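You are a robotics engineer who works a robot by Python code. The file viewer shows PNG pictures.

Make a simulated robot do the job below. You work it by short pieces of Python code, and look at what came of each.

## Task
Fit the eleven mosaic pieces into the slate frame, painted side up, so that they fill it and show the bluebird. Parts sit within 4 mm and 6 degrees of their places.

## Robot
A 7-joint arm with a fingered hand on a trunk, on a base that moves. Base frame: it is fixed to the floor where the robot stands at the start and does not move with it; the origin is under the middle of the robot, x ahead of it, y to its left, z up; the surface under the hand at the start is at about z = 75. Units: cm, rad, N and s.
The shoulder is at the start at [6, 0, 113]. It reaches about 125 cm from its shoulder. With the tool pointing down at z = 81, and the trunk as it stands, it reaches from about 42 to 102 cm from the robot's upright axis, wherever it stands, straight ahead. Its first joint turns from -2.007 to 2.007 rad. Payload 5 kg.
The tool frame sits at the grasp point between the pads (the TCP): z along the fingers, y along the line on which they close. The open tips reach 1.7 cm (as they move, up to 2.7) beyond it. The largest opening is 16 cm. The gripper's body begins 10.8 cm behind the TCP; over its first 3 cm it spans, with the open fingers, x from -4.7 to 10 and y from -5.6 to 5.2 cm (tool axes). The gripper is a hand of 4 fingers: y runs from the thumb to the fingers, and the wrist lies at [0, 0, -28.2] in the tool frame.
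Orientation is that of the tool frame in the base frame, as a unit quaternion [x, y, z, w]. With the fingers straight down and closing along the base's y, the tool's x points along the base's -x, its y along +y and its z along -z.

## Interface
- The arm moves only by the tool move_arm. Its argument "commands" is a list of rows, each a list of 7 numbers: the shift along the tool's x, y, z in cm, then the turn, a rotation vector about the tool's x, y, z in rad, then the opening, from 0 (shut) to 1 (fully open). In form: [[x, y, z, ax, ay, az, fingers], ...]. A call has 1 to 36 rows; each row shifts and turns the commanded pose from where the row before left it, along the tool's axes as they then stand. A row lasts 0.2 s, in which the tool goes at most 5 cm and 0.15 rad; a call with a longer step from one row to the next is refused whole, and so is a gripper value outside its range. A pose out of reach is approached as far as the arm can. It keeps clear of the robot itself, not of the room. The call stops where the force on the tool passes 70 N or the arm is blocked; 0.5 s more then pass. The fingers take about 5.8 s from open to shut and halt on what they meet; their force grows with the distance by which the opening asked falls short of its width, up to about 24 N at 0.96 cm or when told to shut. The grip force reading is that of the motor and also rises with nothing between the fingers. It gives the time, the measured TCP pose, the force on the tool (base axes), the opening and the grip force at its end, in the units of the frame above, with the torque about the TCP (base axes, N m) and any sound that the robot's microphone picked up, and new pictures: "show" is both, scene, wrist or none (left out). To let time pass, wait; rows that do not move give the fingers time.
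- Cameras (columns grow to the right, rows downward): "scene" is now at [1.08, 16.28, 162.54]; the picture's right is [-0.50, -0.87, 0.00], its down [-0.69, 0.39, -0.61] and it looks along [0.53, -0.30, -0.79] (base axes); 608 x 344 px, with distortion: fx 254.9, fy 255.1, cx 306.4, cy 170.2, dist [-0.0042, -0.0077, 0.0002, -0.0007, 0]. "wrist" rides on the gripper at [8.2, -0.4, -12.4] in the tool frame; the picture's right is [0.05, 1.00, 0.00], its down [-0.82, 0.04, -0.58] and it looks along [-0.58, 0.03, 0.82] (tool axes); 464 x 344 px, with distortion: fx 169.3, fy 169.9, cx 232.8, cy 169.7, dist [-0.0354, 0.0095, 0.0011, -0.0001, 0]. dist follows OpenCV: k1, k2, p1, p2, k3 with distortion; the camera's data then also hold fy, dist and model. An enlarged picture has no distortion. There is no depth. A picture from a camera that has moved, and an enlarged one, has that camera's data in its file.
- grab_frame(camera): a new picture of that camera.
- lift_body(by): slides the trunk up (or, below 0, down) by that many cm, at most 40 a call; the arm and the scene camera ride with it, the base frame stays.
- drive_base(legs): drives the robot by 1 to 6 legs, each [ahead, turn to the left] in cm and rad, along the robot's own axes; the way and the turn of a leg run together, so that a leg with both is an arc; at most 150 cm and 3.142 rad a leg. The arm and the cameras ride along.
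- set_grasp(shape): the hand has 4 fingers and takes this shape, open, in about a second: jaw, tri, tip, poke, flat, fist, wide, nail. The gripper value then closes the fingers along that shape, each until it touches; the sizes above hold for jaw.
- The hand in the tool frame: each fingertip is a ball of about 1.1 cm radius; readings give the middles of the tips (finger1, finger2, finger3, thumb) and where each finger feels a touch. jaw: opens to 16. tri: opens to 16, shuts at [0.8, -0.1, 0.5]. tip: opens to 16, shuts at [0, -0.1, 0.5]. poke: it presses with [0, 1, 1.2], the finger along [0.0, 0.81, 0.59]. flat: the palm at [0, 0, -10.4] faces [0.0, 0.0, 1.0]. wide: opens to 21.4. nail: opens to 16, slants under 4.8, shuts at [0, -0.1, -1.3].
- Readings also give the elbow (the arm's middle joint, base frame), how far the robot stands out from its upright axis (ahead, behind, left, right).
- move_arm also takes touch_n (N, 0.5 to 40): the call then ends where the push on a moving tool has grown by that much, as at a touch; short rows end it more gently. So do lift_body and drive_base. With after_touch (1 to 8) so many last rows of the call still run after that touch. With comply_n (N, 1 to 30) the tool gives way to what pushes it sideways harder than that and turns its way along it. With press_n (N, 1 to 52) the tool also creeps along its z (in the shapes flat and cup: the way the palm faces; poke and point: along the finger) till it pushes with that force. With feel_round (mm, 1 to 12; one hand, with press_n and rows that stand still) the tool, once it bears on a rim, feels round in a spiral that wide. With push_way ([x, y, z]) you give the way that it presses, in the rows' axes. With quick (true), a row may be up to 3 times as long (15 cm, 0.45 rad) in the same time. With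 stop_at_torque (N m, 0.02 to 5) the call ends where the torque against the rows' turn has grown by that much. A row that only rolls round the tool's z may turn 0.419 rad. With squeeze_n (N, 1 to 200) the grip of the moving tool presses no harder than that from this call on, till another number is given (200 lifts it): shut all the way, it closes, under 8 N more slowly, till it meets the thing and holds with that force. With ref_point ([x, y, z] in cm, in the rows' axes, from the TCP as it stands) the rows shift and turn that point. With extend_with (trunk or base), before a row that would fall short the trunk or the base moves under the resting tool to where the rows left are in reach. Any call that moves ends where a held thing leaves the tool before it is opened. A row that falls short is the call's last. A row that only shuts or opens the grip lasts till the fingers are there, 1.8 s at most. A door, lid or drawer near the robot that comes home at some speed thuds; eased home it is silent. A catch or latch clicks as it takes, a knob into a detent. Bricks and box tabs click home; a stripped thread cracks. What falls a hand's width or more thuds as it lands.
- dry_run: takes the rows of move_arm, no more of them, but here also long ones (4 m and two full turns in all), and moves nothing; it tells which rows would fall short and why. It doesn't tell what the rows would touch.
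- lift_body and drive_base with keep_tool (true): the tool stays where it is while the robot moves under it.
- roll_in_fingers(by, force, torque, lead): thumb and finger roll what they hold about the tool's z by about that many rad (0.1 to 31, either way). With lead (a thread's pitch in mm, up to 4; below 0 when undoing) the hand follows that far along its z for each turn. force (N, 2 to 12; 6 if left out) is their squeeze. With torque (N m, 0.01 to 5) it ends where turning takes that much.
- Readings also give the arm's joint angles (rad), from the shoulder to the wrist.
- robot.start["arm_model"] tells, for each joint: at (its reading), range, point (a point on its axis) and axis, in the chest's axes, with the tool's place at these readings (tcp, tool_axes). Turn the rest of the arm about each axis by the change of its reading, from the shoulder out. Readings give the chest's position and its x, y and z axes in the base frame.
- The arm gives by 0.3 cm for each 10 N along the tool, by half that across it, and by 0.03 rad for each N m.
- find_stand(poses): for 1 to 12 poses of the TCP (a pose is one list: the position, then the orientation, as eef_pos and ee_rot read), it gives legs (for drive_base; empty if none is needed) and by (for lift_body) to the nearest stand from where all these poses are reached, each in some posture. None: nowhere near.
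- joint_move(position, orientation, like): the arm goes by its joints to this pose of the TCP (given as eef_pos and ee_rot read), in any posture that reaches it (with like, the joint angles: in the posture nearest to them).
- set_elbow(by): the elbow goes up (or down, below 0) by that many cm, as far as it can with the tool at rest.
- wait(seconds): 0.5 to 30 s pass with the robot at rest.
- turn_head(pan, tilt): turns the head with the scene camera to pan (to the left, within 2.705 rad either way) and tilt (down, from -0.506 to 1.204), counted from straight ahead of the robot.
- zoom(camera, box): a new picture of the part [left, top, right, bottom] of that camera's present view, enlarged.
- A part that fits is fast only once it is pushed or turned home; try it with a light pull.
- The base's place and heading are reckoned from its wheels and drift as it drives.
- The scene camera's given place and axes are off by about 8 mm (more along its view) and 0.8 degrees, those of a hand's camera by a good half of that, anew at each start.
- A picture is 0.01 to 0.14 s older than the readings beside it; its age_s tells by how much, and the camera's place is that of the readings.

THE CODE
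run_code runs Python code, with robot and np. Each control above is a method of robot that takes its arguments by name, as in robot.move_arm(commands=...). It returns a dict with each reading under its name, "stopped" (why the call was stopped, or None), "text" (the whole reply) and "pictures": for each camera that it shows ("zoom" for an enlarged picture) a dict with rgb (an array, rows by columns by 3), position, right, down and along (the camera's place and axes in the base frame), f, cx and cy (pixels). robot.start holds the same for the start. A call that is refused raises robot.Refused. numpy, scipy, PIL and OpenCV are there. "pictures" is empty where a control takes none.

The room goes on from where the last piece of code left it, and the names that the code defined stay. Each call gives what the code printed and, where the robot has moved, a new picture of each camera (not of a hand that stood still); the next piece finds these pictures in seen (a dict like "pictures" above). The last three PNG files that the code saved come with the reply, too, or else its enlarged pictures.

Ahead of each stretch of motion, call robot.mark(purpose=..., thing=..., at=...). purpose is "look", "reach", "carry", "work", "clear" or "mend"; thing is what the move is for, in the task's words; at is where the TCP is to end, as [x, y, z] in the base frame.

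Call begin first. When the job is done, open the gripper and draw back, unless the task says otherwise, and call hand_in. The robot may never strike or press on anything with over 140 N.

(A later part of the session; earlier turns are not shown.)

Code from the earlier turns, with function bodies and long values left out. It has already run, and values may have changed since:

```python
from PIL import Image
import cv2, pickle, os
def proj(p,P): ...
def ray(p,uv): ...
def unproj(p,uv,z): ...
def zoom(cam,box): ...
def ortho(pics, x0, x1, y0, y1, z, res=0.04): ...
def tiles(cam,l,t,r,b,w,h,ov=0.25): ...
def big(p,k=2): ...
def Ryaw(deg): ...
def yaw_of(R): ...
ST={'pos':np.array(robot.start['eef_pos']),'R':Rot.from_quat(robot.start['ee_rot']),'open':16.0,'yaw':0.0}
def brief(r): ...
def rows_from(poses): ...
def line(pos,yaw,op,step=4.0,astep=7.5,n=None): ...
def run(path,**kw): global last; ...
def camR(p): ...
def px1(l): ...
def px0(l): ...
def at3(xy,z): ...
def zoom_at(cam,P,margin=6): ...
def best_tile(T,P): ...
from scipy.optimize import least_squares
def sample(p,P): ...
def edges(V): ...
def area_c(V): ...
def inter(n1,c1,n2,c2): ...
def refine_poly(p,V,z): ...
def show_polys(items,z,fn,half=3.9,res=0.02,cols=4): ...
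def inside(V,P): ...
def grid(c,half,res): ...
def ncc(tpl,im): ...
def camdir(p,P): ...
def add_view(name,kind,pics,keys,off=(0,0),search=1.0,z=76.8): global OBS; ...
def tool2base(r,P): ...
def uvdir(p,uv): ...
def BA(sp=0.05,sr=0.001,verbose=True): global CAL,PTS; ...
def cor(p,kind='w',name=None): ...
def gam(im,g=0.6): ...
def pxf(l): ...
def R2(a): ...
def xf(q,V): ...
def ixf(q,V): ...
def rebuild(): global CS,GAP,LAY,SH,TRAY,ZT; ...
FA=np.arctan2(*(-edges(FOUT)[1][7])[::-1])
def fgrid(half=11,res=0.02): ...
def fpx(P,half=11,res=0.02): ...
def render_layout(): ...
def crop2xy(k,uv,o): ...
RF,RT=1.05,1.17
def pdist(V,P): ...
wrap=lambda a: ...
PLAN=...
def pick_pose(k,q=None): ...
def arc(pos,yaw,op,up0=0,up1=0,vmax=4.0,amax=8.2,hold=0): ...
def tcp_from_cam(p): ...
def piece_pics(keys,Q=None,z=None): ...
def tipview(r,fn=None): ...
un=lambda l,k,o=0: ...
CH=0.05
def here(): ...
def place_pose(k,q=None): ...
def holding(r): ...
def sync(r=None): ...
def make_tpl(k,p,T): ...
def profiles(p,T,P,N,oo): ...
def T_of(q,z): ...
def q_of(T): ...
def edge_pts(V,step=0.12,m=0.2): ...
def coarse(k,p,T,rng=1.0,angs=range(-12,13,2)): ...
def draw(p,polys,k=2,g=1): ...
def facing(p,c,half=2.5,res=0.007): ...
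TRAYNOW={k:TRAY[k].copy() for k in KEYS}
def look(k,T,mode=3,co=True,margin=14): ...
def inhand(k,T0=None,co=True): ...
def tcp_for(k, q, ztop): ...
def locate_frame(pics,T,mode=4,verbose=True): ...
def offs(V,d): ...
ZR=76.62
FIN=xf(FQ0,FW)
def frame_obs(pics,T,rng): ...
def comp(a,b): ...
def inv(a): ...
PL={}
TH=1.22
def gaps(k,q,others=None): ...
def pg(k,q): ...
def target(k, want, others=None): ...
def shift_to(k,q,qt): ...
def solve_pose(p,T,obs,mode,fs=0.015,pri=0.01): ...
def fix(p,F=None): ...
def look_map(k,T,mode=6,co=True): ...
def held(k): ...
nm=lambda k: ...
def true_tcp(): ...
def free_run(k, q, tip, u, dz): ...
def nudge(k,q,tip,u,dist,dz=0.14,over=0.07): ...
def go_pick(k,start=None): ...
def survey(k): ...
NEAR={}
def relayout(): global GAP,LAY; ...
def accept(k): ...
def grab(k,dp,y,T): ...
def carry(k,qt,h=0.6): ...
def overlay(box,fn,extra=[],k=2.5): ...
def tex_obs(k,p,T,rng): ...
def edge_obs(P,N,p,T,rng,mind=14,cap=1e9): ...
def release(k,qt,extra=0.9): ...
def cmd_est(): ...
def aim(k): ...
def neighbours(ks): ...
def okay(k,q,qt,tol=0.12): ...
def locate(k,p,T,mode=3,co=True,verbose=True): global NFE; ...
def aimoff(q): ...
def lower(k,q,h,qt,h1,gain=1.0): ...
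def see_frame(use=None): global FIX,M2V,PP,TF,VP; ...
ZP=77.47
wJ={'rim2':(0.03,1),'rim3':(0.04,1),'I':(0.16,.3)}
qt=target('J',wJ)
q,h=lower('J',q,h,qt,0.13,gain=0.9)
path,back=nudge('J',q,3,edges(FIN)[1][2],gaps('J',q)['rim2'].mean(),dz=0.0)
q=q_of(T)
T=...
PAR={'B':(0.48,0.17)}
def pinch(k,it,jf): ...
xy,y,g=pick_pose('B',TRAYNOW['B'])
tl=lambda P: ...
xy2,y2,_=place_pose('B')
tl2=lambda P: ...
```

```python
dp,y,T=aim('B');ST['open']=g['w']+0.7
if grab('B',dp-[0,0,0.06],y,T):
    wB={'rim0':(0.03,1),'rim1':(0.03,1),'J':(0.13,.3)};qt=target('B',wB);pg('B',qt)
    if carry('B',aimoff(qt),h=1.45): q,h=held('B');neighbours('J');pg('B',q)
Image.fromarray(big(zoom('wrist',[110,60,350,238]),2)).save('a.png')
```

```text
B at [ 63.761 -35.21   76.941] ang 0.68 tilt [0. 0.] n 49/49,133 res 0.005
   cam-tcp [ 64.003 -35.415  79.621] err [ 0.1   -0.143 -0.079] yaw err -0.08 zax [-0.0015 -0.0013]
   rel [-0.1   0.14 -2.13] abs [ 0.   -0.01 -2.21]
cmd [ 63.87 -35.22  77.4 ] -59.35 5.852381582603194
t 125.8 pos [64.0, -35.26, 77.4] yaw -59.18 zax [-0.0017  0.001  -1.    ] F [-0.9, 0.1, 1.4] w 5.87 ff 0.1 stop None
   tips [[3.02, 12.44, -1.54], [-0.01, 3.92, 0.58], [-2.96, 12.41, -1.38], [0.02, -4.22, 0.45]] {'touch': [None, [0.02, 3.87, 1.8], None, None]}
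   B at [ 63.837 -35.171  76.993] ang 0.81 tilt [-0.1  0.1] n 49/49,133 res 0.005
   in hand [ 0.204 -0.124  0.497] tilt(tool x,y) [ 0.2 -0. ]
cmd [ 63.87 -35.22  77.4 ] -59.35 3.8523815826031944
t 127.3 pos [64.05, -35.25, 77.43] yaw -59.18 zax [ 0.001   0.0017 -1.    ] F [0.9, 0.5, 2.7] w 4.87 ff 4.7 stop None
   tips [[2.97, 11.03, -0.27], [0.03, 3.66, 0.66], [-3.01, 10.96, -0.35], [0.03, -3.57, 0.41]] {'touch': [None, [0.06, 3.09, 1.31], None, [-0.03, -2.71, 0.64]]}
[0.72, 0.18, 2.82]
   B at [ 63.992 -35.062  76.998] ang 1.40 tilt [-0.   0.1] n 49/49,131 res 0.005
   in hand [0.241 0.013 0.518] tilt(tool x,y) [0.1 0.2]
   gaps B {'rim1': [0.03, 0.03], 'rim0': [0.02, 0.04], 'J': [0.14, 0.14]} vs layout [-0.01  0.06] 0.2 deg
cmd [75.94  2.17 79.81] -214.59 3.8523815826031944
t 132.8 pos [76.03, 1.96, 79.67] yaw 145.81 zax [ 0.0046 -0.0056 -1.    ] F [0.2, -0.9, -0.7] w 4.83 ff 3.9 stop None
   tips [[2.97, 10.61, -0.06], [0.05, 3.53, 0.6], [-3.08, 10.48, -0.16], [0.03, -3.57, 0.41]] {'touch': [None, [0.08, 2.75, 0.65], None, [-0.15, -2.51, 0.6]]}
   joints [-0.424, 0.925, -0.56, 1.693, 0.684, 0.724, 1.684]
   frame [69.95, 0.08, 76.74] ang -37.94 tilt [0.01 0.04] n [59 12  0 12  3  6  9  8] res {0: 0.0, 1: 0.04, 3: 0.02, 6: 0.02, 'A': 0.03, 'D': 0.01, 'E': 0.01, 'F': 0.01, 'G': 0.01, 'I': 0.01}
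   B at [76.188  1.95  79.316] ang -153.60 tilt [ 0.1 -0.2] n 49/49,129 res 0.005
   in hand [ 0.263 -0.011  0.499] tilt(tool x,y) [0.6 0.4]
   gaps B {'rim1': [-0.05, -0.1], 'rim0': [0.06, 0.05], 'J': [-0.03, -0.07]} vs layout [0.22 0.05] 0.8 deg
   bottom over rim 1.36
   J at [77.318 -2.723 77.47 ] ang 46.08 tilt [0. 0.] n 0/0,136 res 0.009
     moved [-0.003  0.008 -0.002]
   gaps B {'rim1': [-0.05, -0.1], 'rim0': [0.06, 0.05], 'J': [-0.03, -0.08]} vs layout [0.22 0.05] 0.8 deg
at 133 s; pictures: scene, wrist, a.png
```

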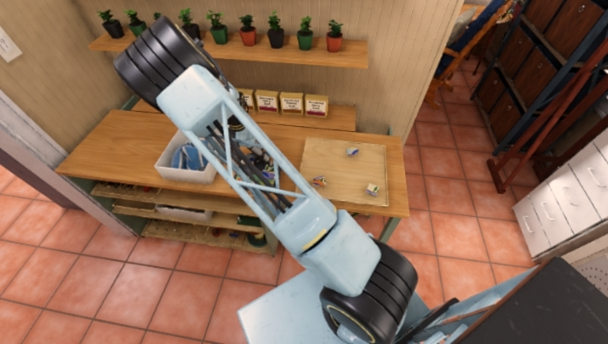

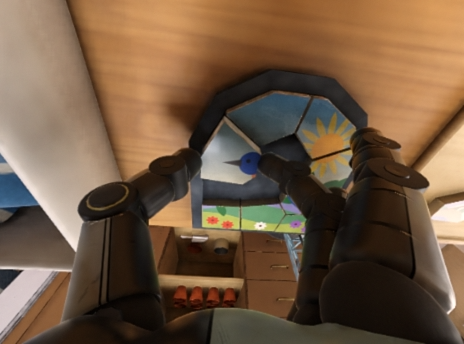

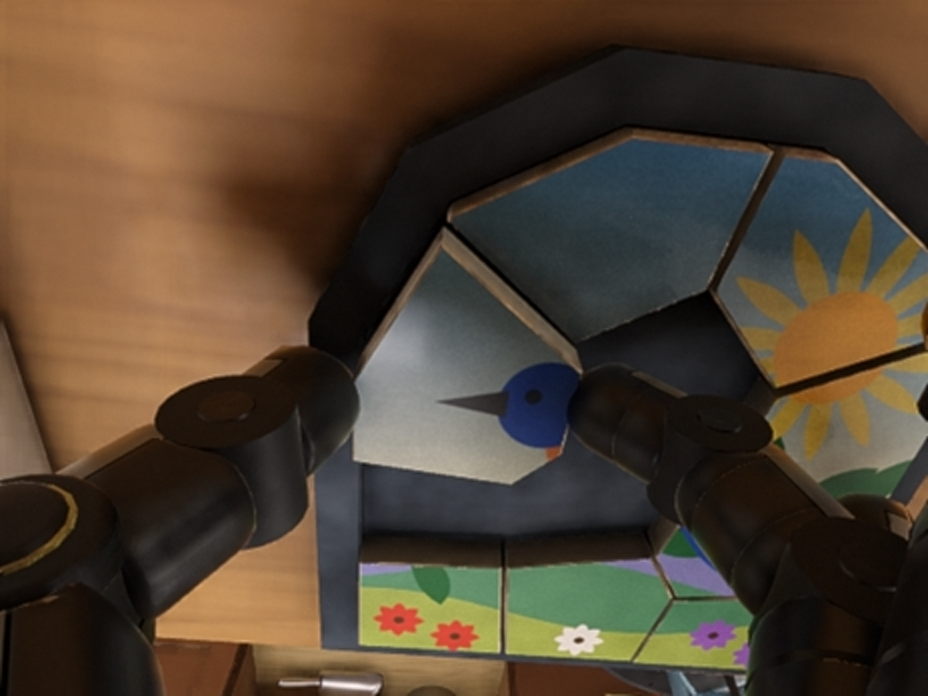

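```python
def lower(k,q,h,qt,h1,gain=1.0):
    d,y=shift_to(k,q,qt);d=d*gain;p0=ST['pos'].copy();op=ST['open'];D=h-h1
    if D>0.3:
        t,R=here();err=(t+last['eef_pos'])/2-p0;d=d+0.3*err[:2]+[0.02,0.02]
    print('   shift',d.round(2))
    zs=[0.1,0.22,0.22+(D-0.22)*0.4,0.22+(D-0.22)*0.8,D] if D>0.6 else [D*0.5,D]
    r=run([(p0+[*d,-z],y,op) for z in zs]);q,h=held(k);print('   left over',ixf(np.r_[qt[:2],FA],q[:2]).round(2),'%.1f deg'%np.degrees(q[2]-qt[2]));return q,h
wB={'rim0':(0.04,1),'rim1':(0.04,1),'J':(0.14,.3)};qt=target('B',wB)
q,h=lower('B',q,h,qt,0.15)
if okay('B',q,qt) and h<0.3: q,flat=release('B',qt)
```

```text
cam-tcp [75.963  2.093 79.813] err [ 0.027 -0.079  0.005] yaw err 0.49 zax [ 0.0022 -0.0075]
   shift [-0.14  0.13]
cmd [75.79  2.31 78.6 ] -215.16 3.8523815826031944
t 134.1 pos [75.78, 2.25, 78.61] yaw 145.31 zax [ 0.0007 -0.0044 -1.    ] F [-0.2, 0.7, -1.4] w 4.83 ff 4.0 stop None
   tips [[2.97, 10.61, -0.06], [0.05, 3.53, 0.6], [-3.08, 10.48, -0.16], [0.03, -3.57, 0.41]] {'touch': [None, [0.15, 2.71, 0.62], None, [-0.07, -2.57, 0.58]]}
   frame [69.89, -0.01, 76.69] ang -38.05 tilt [-0.06 -0.05] n [64  8  0 14 30  5  0  8] res {0: 0.0, 3: 0.02, 4: 0.01, 'D': 0.02, 'E': 0.0, 'F': 0.02, 'G': 0.01, 'I': 0.01}
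   B at [75.953  2.173 78.076] ang -154.10 tilt [ 0.1 -0.3] n 49/49,129 res 0.005
   in hand [ 0.263 -0.011  0.501] tilt(tool x,y) [0.6 0.4]
   gaps B {'rim1': [-0.02, -0.04], 'rim0': [-0.09, -0.09], 'J': [0.3, 0.29]} vs layout [-0.12  0.19] 0.4 deg
   bottom over rim 0.16
   left over [-0.1   0.13] 0.2 deg
at 134 s; pictures: scene, wrist, 867_zoom.png, 869_zoom.png, 872_zoom.png
```

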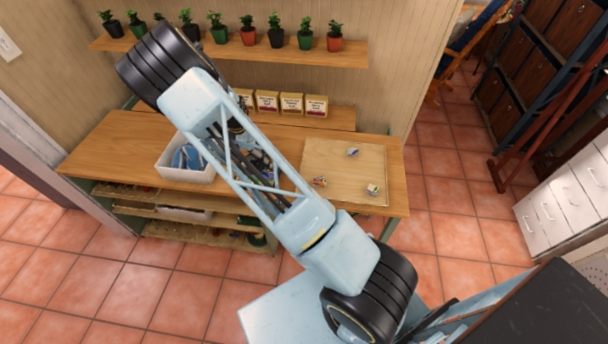

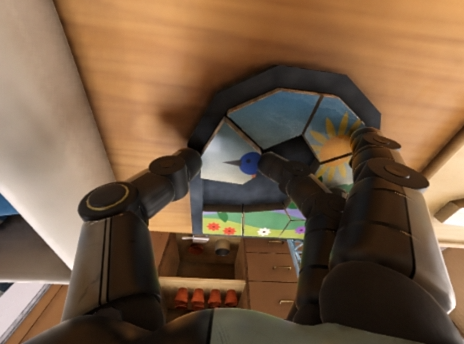

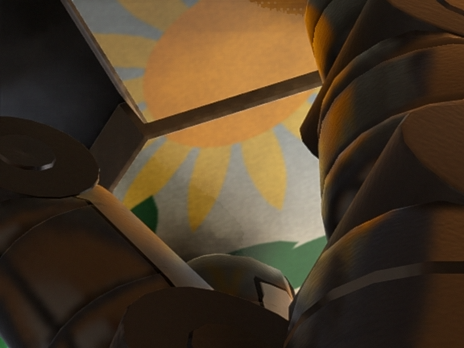

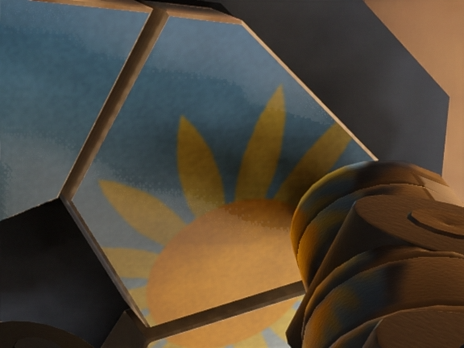

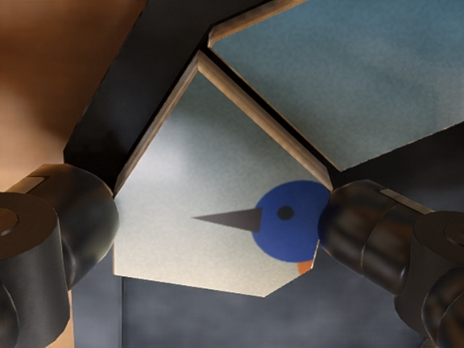

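```python
q,h=lower('B',q,h,qt,0.12,gain=0.85)
if okay('B',q,qt) and h<0.3: q,flat=release('B',qt)
```

```text
shift [-0.   -0.14]
cmd [75.79  2.17 78.56] -215.33 3.8523815826031944
t 134.6 pos [75.81, 2.11, 78.44] yaw 144.83 zax [ 0.0026 -0.005  -1.    ] F [1.9, 1.2, -0.6] w 4.82 ff 4.1 stop None
   tips [[2.97, 10.61, -0.06], [0.05, 3.53, 0.6], [-3.08, 10.48, -0.16], [0.03, -3.57, 0.41]] {'touch': [None, [0.08, 2.59, 0.62], None, [-0.27, -2.98, 1.05]]}
   frame [69.98, 0.0, 76.68] ang -37.94 tilt [-0.04 -0.09] n [64  8  0 17 30  6  0  7] res {0: 0.0, 3: 0.02, 4: 0.01, 'D': 0.01, 'E': 0.0, 'F': 0.02, 'G': 0.01, 'I': 0.01}
   B at [76.013  2.125 78.045] ang -154.51 tilt [ 0.2 -0.2] n 49/49,129 res 0.005
   in hand [ 0.262 -0.029  0.508] tilt(tool x,y) [0.6 0.2]
   gaps B {'rim1': [0.02, 0.04], 'rim0': [-0.04, -0.01], 'J': [0.22, 0.24]} vs layout [-0.09  0.11] -0.1 deg
   bottom over rim 0.14
   left over [-0.08  0.06] -0.4 deg
cmd [75.79  2.17 78.56] -215.33 6.052381582603195
t 136.4 pos [75.8, 2.07, 78.4] yaw 144.83 zax [ 0.0007 -0.0044 -1.    ] F [0.5, -0.7, 0.5] w 5.94 ff 0.1 stop None
   tips [[2.94, 12.28, -1.26], [-0.05, 3.99, 0.68], [-2.96, 12.33, -1.32], [-0.02, -4.34, 0.34]] {}
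   frame [69.99, 0.01, 76.69] ang -37.92 tilt [-0.05 -0.06] n [68 13  0  9 11 24  0  7] res {0: 0.0, 1: 0.02, 3: 0.02, 4: 0.01, 5: 0.01, 'A': 0.02, 'D': 0.01, 'E': 0.01, 'F': 0.02, 'G': 0.01, 'I': 0.01}
   B at [76.161  2.087 77.534] ang -154.32 tilt [0.1 0. ] n 49/49,134 res 0.005
   gaps B {'rim1': [0.12, 0.12], 'rim0': [0.05, 0.08], 'J': [0.19, 0.2]} vs layout [-0.12  0.03] 0.0 deg
   flat True
at 136 s; pictures: scene, wrist, a.png
```

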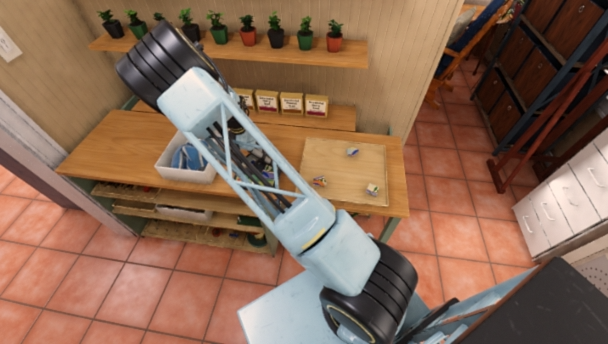

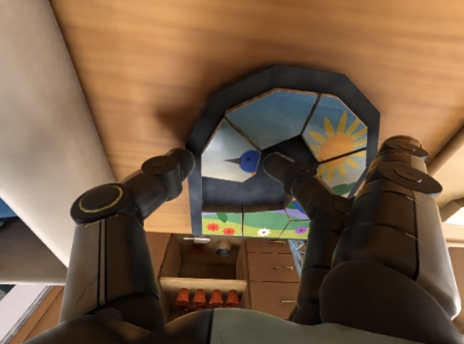

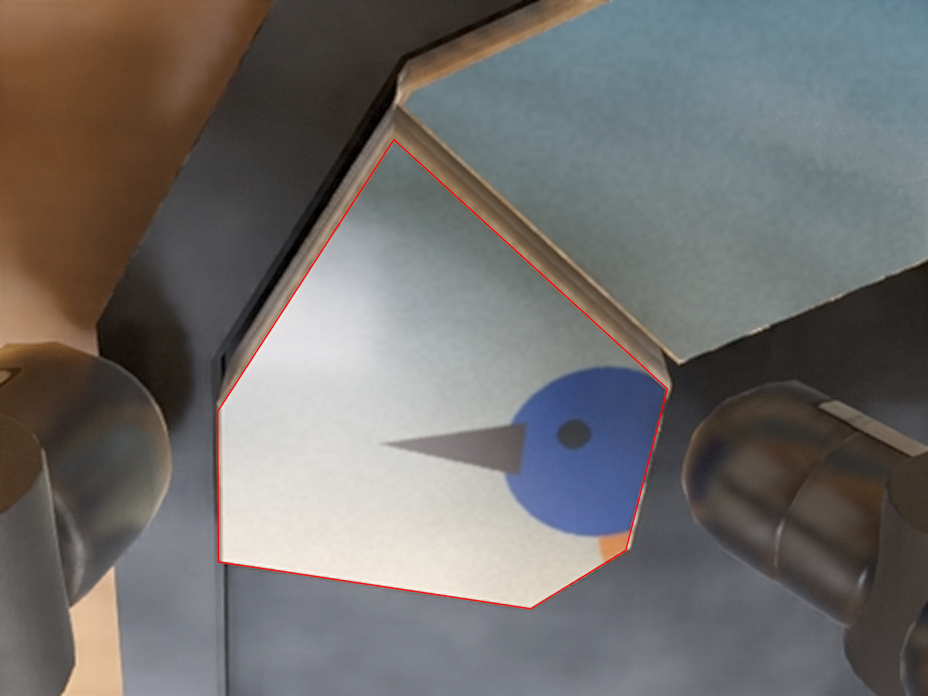

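```python
T,p=look_map('B',T_of(PL['B'],ZP),3,co=False);PL['B']=q_of(T);pg('B',PL['B'])
from scipy.optimize import linprog
def centre(k,others=None,bonus={}):
    q0=LAY[k].copy();f=lambda q:np.concatenate([v+bonus.get(s,0) for s,v in gaps(k,q,others).items()])
    g0=f(q0);J=np.stack([(f(q0+1e-4*e)-g0)/1e-4 for e in np.eye(3)],1)
    r=linprog([0,0,0,-1],A_ub=np.c_[-J,np.ones(len(g0))],b_ub=g0,bounds=[(-.3,.3)]*2+[(-.02,.02),(None,None)]);return q0+r.x[:3],r.x[3]
def room(P):
    P=dict(P);P['K']=target('K',{'rim0':(0.02,1),'G':(0.1,.5),'B':(0.1,.5)},P);print('K',{a:b.round(2).tolist() for a,b in gaps('K',P['K'],P).items()})
    P['C']=target('C',{'B':(0.15,1),'E':(0.15,1),'J':(0.05,1),'I':(0.05,1)},P);print('C',{a:b.round(2).tolist() for a,b in gaps('C',P['C'],P).items()})
    qh,m=centre('H',P);print('H',round(m,2),{a:b.round(2).tolist() for a,b in gaps('H',qh,P).items()})
room(PL);qb=target('B',{'rim0':(0,1),'rim1':(0,1)});pg('B',qb);room(dict(PL,B=qb))
```

```text
B at [76.125  2.106 77.47 ] ang -154.37 tilt [ 0. -0.] n 49/49,134 res 0.010
   gaps B {'rim1': [0.14, 0.15], 'rim0': [0.06, 0.08], 'J': [0.22, 0.23]} vs layout [-0.16  0.02] -0.0 deg
K {'rim0': [0.02, 0.02], 'B': [0.06, 0.05], 'G': [0.06, 0.06]}
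C {'I': [0.05, -0.0], 'E': [0.2, 0.19], 'B': [0.16, 0.15], 'J': [0.06, 0.1], 'A': [0.28, 0.27]}
H 0.07 {'K': [0.32, 0.29], 'B': [0.12, 0.07], 'C': [0.26, 0.23], 'A': [0.07, 0.07], 'D': [0.07, 0.1]}
   gaps B {'rim1': [0.0, -0.0], 'rim0': [-0.01, 0.01], 'J': [0.15, 0.15]} vs layout [-0.01  0.1 ] 0.2 deg
K {'rim0': [0.02, 0.02], 'B': [0.12, 0.14], 'G': [0.13, 0.13]}
C {'I': [0.07, 0.02], 'E': [0.23, 0.21], 'B': [0.21, 0.21], 'J': [0.05, 0.08], 'A': [0.3, 0.28]}
H 0.15 {'K': [0.26, 0.22], 'B': [0.19, 0.15], 'C': [0.21, 0.18], 'A': [0.15, 0.15], 'D': [0.15, 0.18]}
at 136 s; pictures: 921_zoom.png
```

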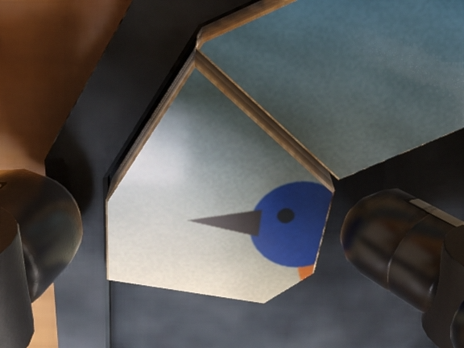

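```python
t,R=true_tcp();c=t+R.apply([0,4.02,0.65]);dz=0.08;v=c[2]+dz-(ZP-0.04);re=np.sqrt(1.05**2-v*v);print(c,re)
V=xf(PL['B'],offs(SH['B'],CH-0.01));tt,n,L=edges(V);mid=V[1]+tt[1]*L[1]*0.6;need=(PL['B'][:2]-qb[:2])@n[1];print(need)
W=[V[1]+1.35*n[0],V[1]+1.35*n[1],mid+1.3*n[1],mid+re*n[1],mid+(re-need-0.09)*n[1],mid+(re-need-0.09)*n[1]]
print([[round(min(pdist(xf(PL[o],SH[o]),w) for o in PL if o!='B'),2)] for w in W])
p0=ST['pos'].copy();path=[(p0+np.r_[w-c[:2],dz],ST['yaw'],ST['open']) for w in W]
robot.mark(purpose='work',thing=nm('B'),at=list(path[-1][0]))
run(path);see_frame([o for o in PL if o!='B']);T,p=look_map('B',T_of(qb,ZP),3,co=False);PL['B']=q_of(T);pg('B',PL['B']);room(PL);back=ST['pos']+np.r_[0.25*n[1],0]
if gaps('B',PL['B'])['rim1'].mean()<0.09:
    go_pick('K',back);dp,y,T=survey('K')
```

```text
[73.67581945 -1.08135994 77.79819441] 0.9495376606971533
0.1669596261468624
[[np.float64(2.98)], [np.float64(3.73)], [np.float64(3.77)], [np.float64(4.0)], [np.float64(3.83)], [np.float64(3.83)]]
cmd [74.72  5.04 78.64] -215.33 6.052381582603195
t 137.7 pos [74.69, 5.08, 78.6] yaw 144.83 zax [ 0.0007 -0.0044 -1.    ] F [-0.7, 0.8, 0.5] w 6.0 ff 0.0 stop None
   tips [[2.94, 12.28, -1.26], [0.01, 4.15, 0.59], [-3.0, 12.55, -1.47], [-0.02, -4.34, 0.34]] {'touch': [None, [0.65, 3.46, 1.19], None, None]}
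   frame [69.95, 0.02, 76.68] ang -38.02 tilt [ 0.02 -0.05] n [82  0  0 23 30 29  0  9] res {0: 0.0, 3: 0.01, 4: 0.01, 5: 0.01, 7: 0.03, 'A': 0.01, 'D': 0.01, 'E': 0.01, 'G': 0.01, 'I': 0.01}
   B at [76.255  2.118 77.47 ] ang -154.35 tilt [ 0. -0.] n 49/49,133 res 0.015
   gaps B {'rim1': [0.02, 0.03], 'rim0': [-0.03, -0.01], 'J': [0.2, 0.21]} vs layout [-0.07  0.11] -0.0 deg
K {'rim0': [0.02, 0.02], 'B': [0.1, 0.1], 'G': [0.1, 0.1]}
C {'I': [0.07, 0.02], 'E': [0.24, 0.22], 'B': [0.22, 0.21], 'J': [0.05, 0.08], 'A': [0.3, 0.29]}
H 0.13 {'K': [0.28, 0.24], 'B': [0.18, 0.13], 'C': [0.22, 0.19], 'A': [0.13, 0.13], 'D': [0.13, 0.16]}
cmd [ 37.87 -35.74  79.7 ] -234.74 5.29265729582856
t 142.8 pos [37.88, -35.99, 79.46] yaw 125.38 zax [ 0.0009 -0.0027 -1.    ] F [-1.2, 0.9, 0.7] w 5.38 ff 0.2 stop None
   tips [[2.99, 12.47, -1.49], [-0.01, 3.71, 0.64], [-2.98, 12.29, -1.37], [-0.01, -3.94, 0.35]] {}
   joints [0.426, 0.677, -0.48, 2.274, 0.894, 0.38, 0.855]
   K at [ 37.922 -35.545  77.065] ang 0.16 tilt [0. 0.] n 108/108,135 res 0.003
   outline change [[-0.01, 0.0], [0.04, 0.05], [0.01, 0.0], [0.0, 0.0]]
   cam-tcp [ 37.814 -35.835  79.73 ] err [-0.061 -0.092  0.03 ] yaw err 0.28 zax [ 0.0005 -0.0012]
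   to go [0.07 0.18] -2.11 -0.12
   spare [3, 11, 0] 9.1 K;   spare [-3, 11, 0] 8.8 K;   spare [3, 12.2, 0] 10.3 K;   spare [-3, 12.2, 0] 10.0 K;
at 143 s; pictures: scene, wrist, a.png
```

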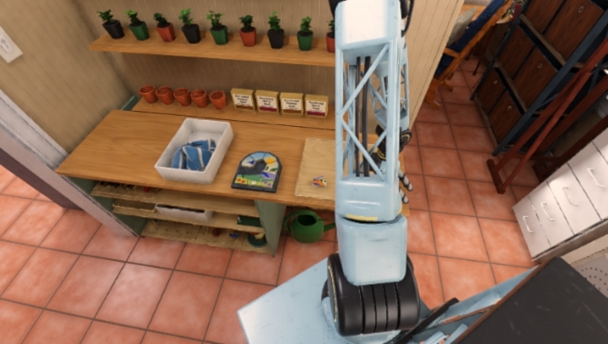

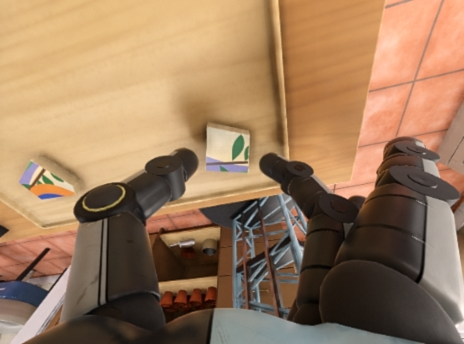

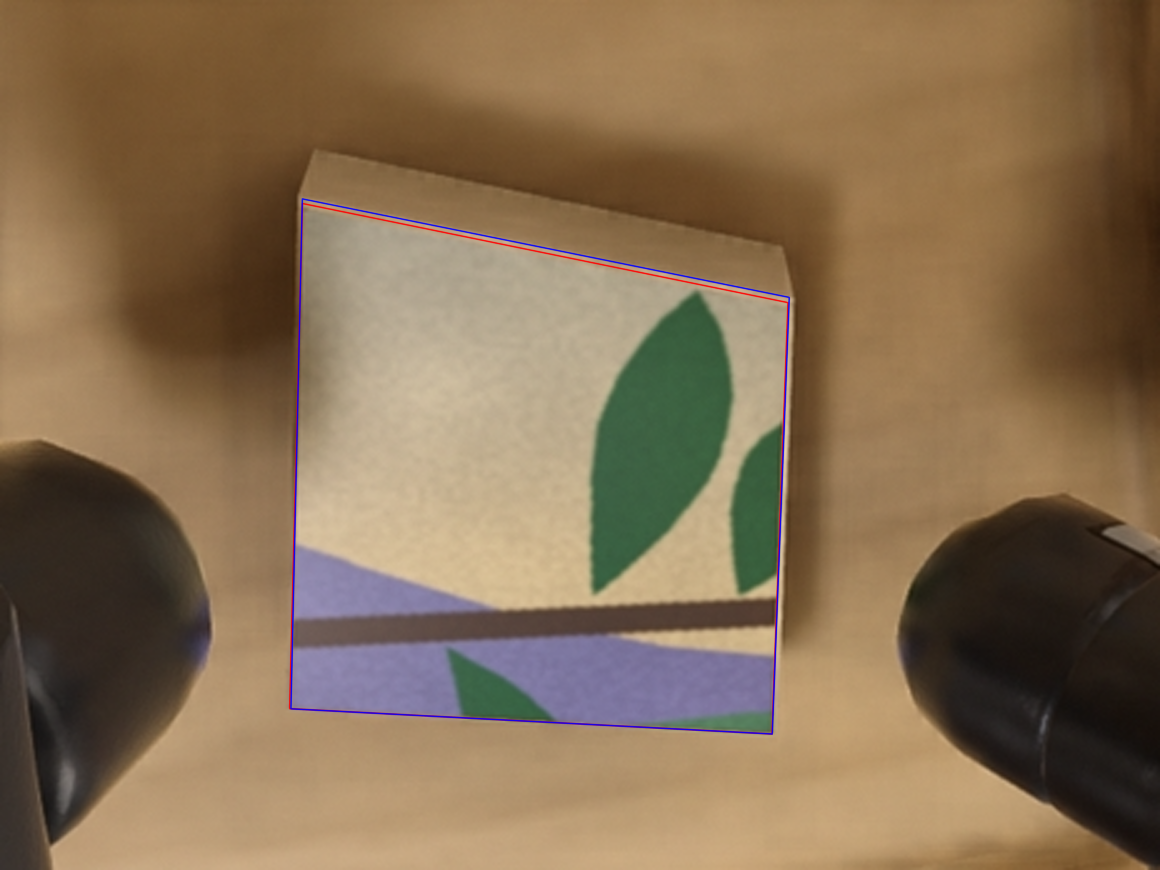

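```python
p,TK,Vl=NEAR['K'];P,N,I=edge_pts(SH['K']);oo=np.arange(-0.12,0.2,0.01)
for e in range(4):
    c=np.nanmean(profiles(p,TK,P[I==e],N[I==e],oo),0);print(e,'B-R',(c[:,2]-c[:,0]).round().astype(int).tolist());print('   R',c[:,0].round().astype(int).tolist())
uv,_=proj(p,TK[0].apply(at3(SH['K'][2],0))+TK[1]);x,y_=uv.round().astype(int)
Image.fromarray(cv2.resize(p['rgb'][y_-40:y_+40,x-90:x+20],None,fx=10,fy=10,interpolation=cv2.INTER_CUBIC)).save('a.png')
```

```text
0 B-R [-23, -23, -23, -23, -22, -23, -23, -24, -26, -30, -35, -41, -47, -52, -55, -57, -58, -58, -58, -57, -57, -57, -57, -56, -56, -56, -56, -56, -57, -57, -57, -57]
   R [154, 153, 152, 152, 151, 151, 151, 151, 152, 152, 149, 141, 133, 129, 130, 130, 129, 127, 126, 125, 125, 124, 124, 124, 124, 124, 124, 124, 124, 124, 124, 125]
1 B-R [-32, -32, -32, -33, -33, -34, -36, -40, -44, -48, -53, -56, -59, -60, -61, -62, -63, -63, -64, -65, -65, -65, -66, -66, -66, -66, -66, -66, -67, -67, -67, -66]
   R [168, 168, 169, 169, 170, 171, 172, 174, 178, 181, 184, 186, 187, 189, 190, 188, 179, 166, 154, 149, 148, 147, 146, 144, 143, 143, 142, 142, 142, 141, 141, 141]
2 B-R [-16, -16, -16, -16, -16, -17, -17, -18, -20, -24, -29, -35, -42, -48, -54, -57, -59, -60, -61, -61, -61, -62, -62, -62, -62, -63, -63, -63, -63, -63, -64, -64]
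   R [120, 120, 120, 120, 120, 120, 120, 120, 119, 119, 125, 140, 162, 187, 204, 206, 189, 160, 132, 115, 110, 113, 116, 117, 118, 118, 118, 118, 119, 120, 120, 121]
3 B-R [26, 25, 25, 25, 24, 22, 20, 17, 11, 4, -4, -15, -25, -36, -46, -53, -59, -63, -66, -67, -68, -68, -68, -68, -68, -68, -68, -68, -68, -68, -68, -68]
   R [110, 109, 109, 108, 108, 107, 107, 107, 108, 113, 121, 133, 147, 159, 167, 172, 173, 173, 173, 174, 174, 174, 174, 174, 174, 174, 175, 175, 175, 175, 175, 175]
at 143 s; pictures: a.png
```

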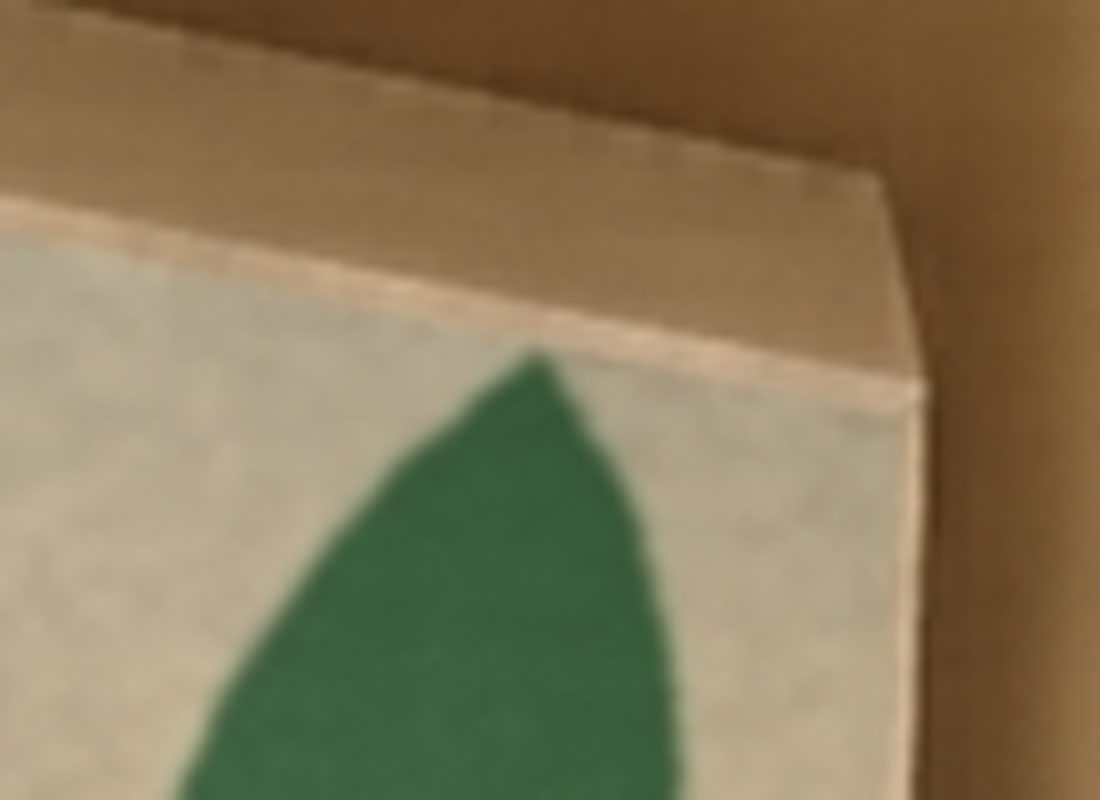

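```python
def offs_each(V,d):
    t,n,L=edges(V);return np.array([inter(n[i-1],n[i-1]@V[i-1]+d[i-1],n[i],n[i]@V[i]+d[i]) for i in range(len(V))])
NEAR['K']=(p,TK,offs_each(SH['K'],[-0.005,-0.025,0.005,0.003]));accept('K')
def carry(k,qt,h=1.2):
    pos,y=tcp_for(k,qt,ZR+h+TH);op=ST['open']
    robot.mark(purpose='carry',thing=nm(k),at=list(pos-[0,0,h-(1.0 if k in 'CH' else 0.15)]))
    sv=dict(ST);p0=ST['pos'];pre=[(p0+[0,0,z],ST['yaw'],op) for z in (0.3,1.0,1.9)];ST['pos']=pre[-1][0]
    path=pre+arc(pos+[0,0,0.8],y,op,up0=4,up1=5,vmax=3.2)+[(pos+[0,0,z],y,op) for z in (0.45,0.2,0.05,0)];ST.update(sv)
    d=robot.dry_run(commands=rows_from([(p,Ryaw(y),o) for p,y,o in path]))['text']
    if not d.startswith('every row'): print(d);return False
    r=run(path);print('   joints',r['joint angles'])
    if holding(r) and not r['stopped']: TRAYNOW.pop(k,None);return True
    return False
def aimoff(q): return q+[-0.2,-0.0,0]
dp,y,T=aim('K')
if grab('K',dp-[0,0,0.06],y,T):
    wK={'rim0':(0.01,1),'G':(0.1,.7),'B':(0.1,.7)};qt=target('K',wK);pg('K',qt)
    if carry('K',aimoff(qt),h=1.25): q,h=held('K');neighbours('BG');pg('K',q)
Image.fromarray(big(zoom('wrist',[110,60,350,238]),2)).save('a.png')
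```

```text
layout gaps [0.215 0.137] rms 0.010
   K at [ 37.922 -35.545  77.066] ang 0.16 tilt [0. 0.] n 107/107,133 res 0.001
   cam-tcp [ 37.814 -35.835  79.73 ] err [-0.061 -0.092  0.03 ] yaw err 0.28 zax [ 0.0005 -0.0012]
   rel [ 0.06  0.18 -2.11] abs [ 0.    0.09 -2.21]
cmd [ 37.9  -35.61  77.41] -234.58 5.29265729582856
t 144.1 pos [38.02, -35.69, 77.33] yaw 125.38 zax [-0.0018 -0.0036 -1.    ] F [-1.4, -0.2, 3.5] w 5.42 ff 0.0 stop None
   tips [[2.99, 12.47, -1.49], [-0.01, 3.71, 0.64], [-2.98, 12.29, -1.37], [-0.01, -3.94, 0.35]] {'touch': [None, [-0.01, 3.54, 1.82], None, [-0.34, -4.39, 1.82]]}
   K at [ 37.913 -35.526  76.841] ang 0.19 tilt [ 0.1 -0. ] n 101/107,134 res 0.001
   in hand [-0.029 -0.021  0.523] tilt(tool x,y) [0.1 0.1]
cmd [ 37.9  -35.61  77.41] -234.58 2.894513095656781
t 145.4 pos [38.04, -35.7, 77.32] yaw 125.38 zax [ 0.0009 -0.0027 -1.    ] F [1.1, -0.5, 3.8] w 4.1 ff 3.8 stop None
   tips [[2.96, 10.81, -0.33], [0.03, 2.95, 0.54], [-3.0, 11.32, -0.48], [0.01, -3.21, 0.43]] {'touch': [None, [-0.14, 2.32, 1.12], None, [-0.07, -2.82, 1.07]]}
[-0.09, 0.2, 3.93]
   K at [ 37.979 -35.481  76.854] ang 0.30 tilt [0. 0.] n 103/107,129 res 0.002
   in hand [-0.048 -0.089  0.507] tilt(tool x,y) [0. 0.]
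   gaps K {'rim0': [0.01, 0.01], 'B': [0.11, 0.11], 'G': [0.11, 0.11]} vs layout [-0.06  0.08] 0.1 deg
cmd [72.53  5.31 79.6 ] -213.93 2.894513095656781
t 151.1 pos [72.46, 5.3, 79.56] yaw 146.28 zax [ 0.0006  0.0019 -1.    ] F [0.3, 0.2, -0.4] w 4.05 ff 4.8 stop None
   tips [[3.02, 10.5, -0.1], [0.03, 2.95, 0.54], [-2.98, 10.63, -0.02], [0.01, -3.21, 0.43]] {'touch': [None, [-0.06, 2.11, 0.62], None, [-0.12, -2.08, 0.59]]}
   joints [-0.483, 0.885, -0.552, 1.789, 0.71, 0.674, 1.684]
   frame [70.02, -0.08, 76.68] ang -38.13 tilt [-0.03  0.05] n [28 18 13  0 29 30  7 10] res {0: 0.01, 1: 0.01, 2: 0.01, 4: 0.0, 5: 0.01, 7: 0.03, 'A': 0.01, 'B': 0.01, 'D': 0.02, 'E': 0.01, 'G': 0.01, 'I': 0.01}
   K at [72.521  5.355 79.073] ang 20.86 tilt [-0.1 -0.1] n 104/107,122 res 0.003
   in hand [-0.049 -0.068  0.516] tilt(tool x,y) [-0.   0.1]
   gaps K {'rim0': [0.02, -0.01], 'B': [0.19, 0.17], 'G': [0.06, 0.03]} vs layout [-0.13  0.08] 0.4 deg
   bottom over rim 1.18
   B at [76.251  2.115 77.47 ] ang -154.38 tilt [ 0. -0.] n 49/49,134 res 0.015
     moved [-0.003 -0.003 -0.   ]
   G at [68.894  7.876 77.47 ] ang 111.09 tilt [0. 0.] n 95/118,104 res 0.004
     moved [ 0.014 -0.001  0.003]
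   gaps K {'rim0': [0.02, -0.01], 'B': [0.19, 0.17], 'G': [0.04, 0.03]} vs layout [-0.13  0.08] 0.4 deg
at 151 s; pictures: scene, wrist, a.png
```

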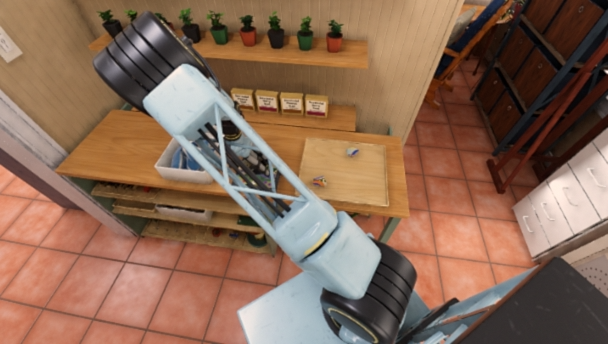

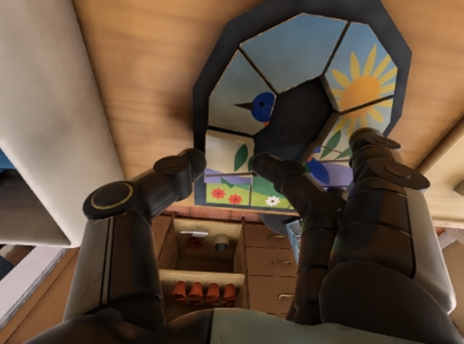

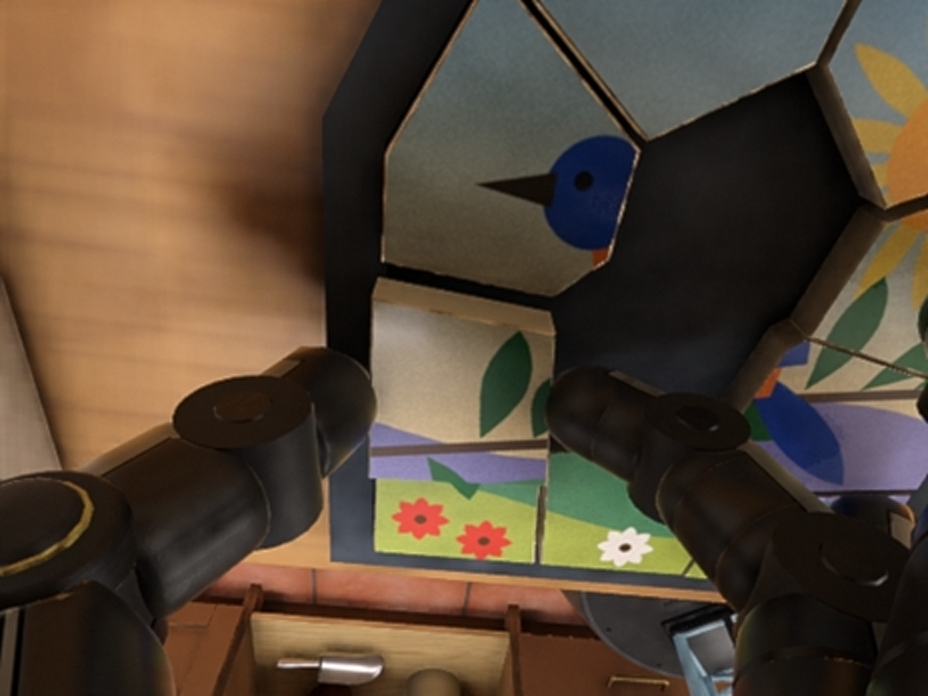

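```python
def lower(k,q,h,qt,h1,gain=1.0):
    d,y=shift_to(k,q,qt);d=d*gain;p0=ST['pos'].copy();op=ST['open'];D=h-h1
    print('   shift',d.round(2))
    zs=[0.1,0.22,0.22+(D-0.22)*0.3,0.22+(D-0.22)*0.7,D] if D>0.6 else [D*0.5,D]
    r=run([(p0+[*d,-z],y,op) for z in zs]);q,h=held(k);print('   left over',ixf(np.r_[qt[:2],FA],q[:2]).round(2),'%.1f deg'%np.degrees(q[2]-qt[2]));return q,h
wK={'rim0':(0.03,1),'G':(0.1,.7),'B':(0.1,.7)};qt=target('K',wK)
q,h=lower('K',q,h,qt,0.15)
if okay('K',q,qt) and h<0.3: q,flat=release('K',qt)
```

```text
shift [ 0.04 -0.06]
cmd [72.57  5.24 78.57] -214.21 2.894513095656781
t 152.4 pos [72.61, 5.14, 78.46] yaw 146.28 zax [ 0.0006  0.0019 -1.    ] F [-0.2, -0.6, -0.8] w 4.05 ff 4.5 stop None
   tips [[3.02, 10.5, -0.1], [0.03, 2.95, 0.54], [-2.98, 10.63, -0.02], [0.01, -3.21, 0.43]] {'touch': [None, [-0.05, 2.07, 0.5], None, [-0.12, -2.19, 0.66]]}
   frame [69.99, 0.01, 76.8] ang -38.04 tilt [-0.01  0.03] n [24 19 13  0 27 30  2  9] res {0: 0.01, 1: 0.0, 2: 0.0, 4: 0.01, 5: 0.01, 7: 0.03, 'A': 0.01, 'B': 0.0, 'D': 0.02, 'E': 0.01, 'G': 0.0, 'I': 0.0}
   K at [72.499  5.292 78.179] ang 20.88 tilt [-0.1 -0.2] n 104/107,104 res 0.002
   in hand [-0.053 -0.068  0.523] tilt(tool x,y) [0.  0.2]
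   gaps K {'rim0': [0.13, 0.1], 'B': [0.08, 0.05], 'G': [0.13, 0.13]} vs layout [-0.02 -0.03] 0.3 deg
   bottom over rim 0.16
   left over [ 0.03 -0.09] 0.2 deg
cmd [72.57  5.24 78.57] -214.21 5.094513095656781
t 154.0 pos [72.61, 5.15, 78.5] yaw 146.28 zax [ 0.0006  0.0019 -1.    ] F [-0.5, 1.1, 0.4] w 5.06 ff 0.2 stop None
   tips [[3.0, 12.45, -1.4], [-0.04, 3.61, 0.66], [-3.06, 12.03, -1.13], [-0.06, -3.78, 0.43]] {}
   frame [69.98, -0.0, 76.81] ang -38.03 tilt [-0.01  0.03] n [35 18 13  0 27 30  3  9] res {0: 0.0, 1: 0.01, 2: 0.01, 4: 0.01, 5: 0.01, 7: 0.03, 'A': 0.01, 'B': 0.0, 'D': 0.02, 'E': 0.01, 'G': 0.0, 'I': 0.01}
   K at [72.722  5.371 77.471] ang 20.14 tilt [0. 0.] n 101/107,136 res 0.003
   gaps K {'rim0': [0.02, 0.08], 'B': [0.07, 0.12], 'G': [0.07, 0.14]} vs layout [-0.05  0.03] -0.6 deg
   flat True
at 154 s; pictures: scene, wrist, a.png
```

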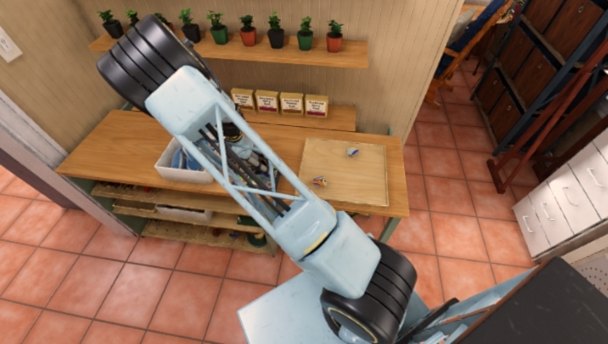

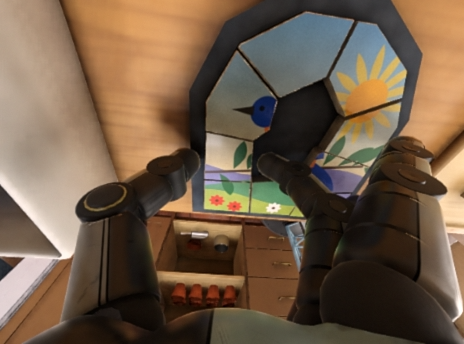

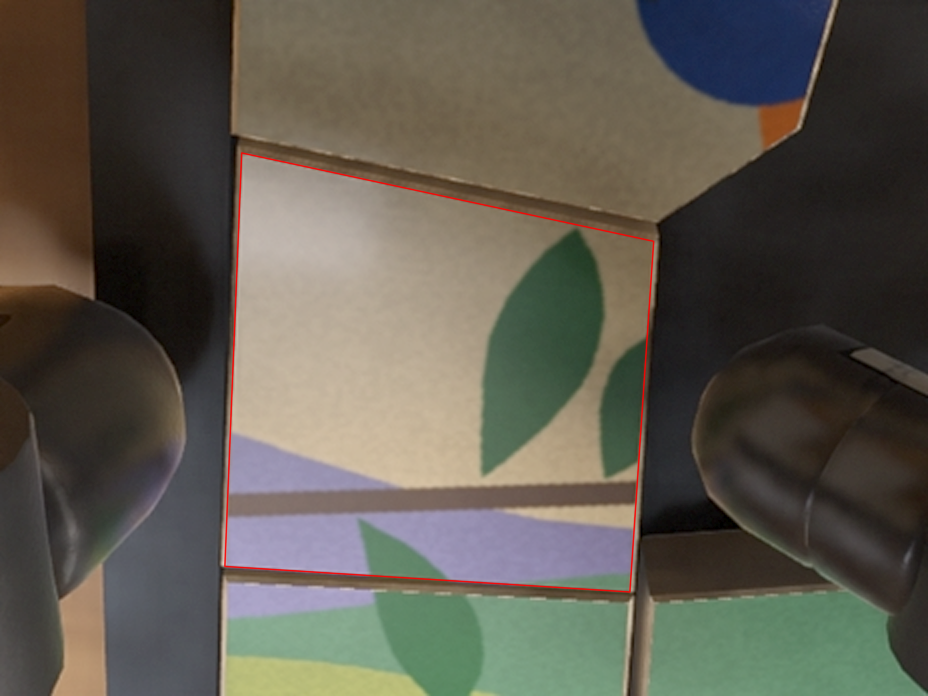

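```python
PLAN['C']=(1,4,31)
go_pick('H');dp,y,T=survey('H');print(pinch('H',4,1)['info'])
def paint_profile(k):
    p,TK,Vl=NEAR[k];P,N,I=edge_pts(SH[k],0.06,0.15);oo=np.arange(-0.1,0.12,0.01)
    for e in np.unique(I):
        c=np.nanmean(profiles(p,TK,P[I==e],N[I==e],oo),0);print(e,'B-R',(c[:,2]-c[:,0]).round().astype(int).tolist());print('   R',c[:,0].round().astype(int).tolist())
paint_profile('H')
```

```text
cmd [ 52.33 -19.53  79.7 ] -205.88 6.185326387432225
t 157.7 pos [52.14, -19.67, 79.6] yaw 154.23 zax [ 0.0024  0.0015 -1.    ] F [0.0, -0.4, 0.5] w 6.17 ff 0.1 stop None
   tips [[3.0, 12.45, -1.4], [-0.02, 4.07, 0.6], [-2.92, 12.19, -1.19], [-0.03, -4.35, 0.44]] {}
   joints [0.063, 0.672, -0.396, 2.222, 0.731, 0.374, 0.944]
   H at [ 52.012 -19.638  76.9  ] ang 0.15 tilt [0. 0.] n 136/136,133 res 0.004
   outline change [[0.0, -0.0], [0.0, 0.0], [0.01, -0.07], [-0.0, -0.01], [-0.0, 0.01]]
   cam-tcp [ 52.12  -19.655  79.618] err [-0.207 -0.13  -0.082] yaw err 0.36 zax [0.0009 0.0017]
   to go [0.14 0.07] -2.17 -0.21
   spare [3, 11, 0] 9.0 H;   spare [-3, 11, 0] 8.4 H;   spare [3, 12.2, 0] 10.0 C;   spare [-3, 12.2, 0] 9.6 H;
[-10.26  10.26  -0.  ]
0 B-R [16, 16, 15, 15, 14, 12, 9, 3, -5, -15, -27, -38, -48, -55, -59, -62, -63, -64, -64, -65, -65, -65]
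   R [76, 75, 75, 74, 74, 74, 74, 77, 82, 90, 98, 105, 109, 111, 112, 114, 113, 111, 107, 104, 101, 100]
1 B-R [-22, -21, -21, -21, -22, -23, -25, -29, -34, -40, -47, -53, -58, -62, -65, -67, -68, -69, -70, -70, -71, -71]
   R [101, 101, 101, 101, 101, 100, 99, 101, 109, 126, 149, 169, 179, 177, 164, 146, 130, 124, 124, 126, 127, 127]
2 B-R [-53, -53, -53, -54, -55, -57, -61, -64, -67, -70, -73, -74, -76, -76, -77, -77, -77, -77, -77, -77, -77, -77]
   R [180, 180, 181, 182, 185, 186, 187, 185, 183, 180, 178, 178, 179, 179, 180, 180, 180, 180, 180, 180, 180, 180]
3 B-R [22, 23, 23, 23, 22, 19, 14, 7, -2, -13, -25, -36, -47, -55, -62, -66, -69, -70, -71, -71, -71, -71]
   R [97, 97, 96, 96, 95, 94, 95, 99, 110, 127, 146, 163, 173, 177, 176, 174, 173, 173, 174, 174, 174, 174]
4 B-R [-33, -33, -33, -33, -34, -35, -36, -38, -41, -45, -50, -54, -57, -58, -59, -58, -56, -55, -53, -53, -52, -52]
   R [93, 92, 92, 92, 92, 92, 91, 92, 94, 100, 109, 118, 124, 126, 125, 121, 116, 111, 109, 109, 109, 109]
at 158 s; pictures: scene, wrist, a.png
```

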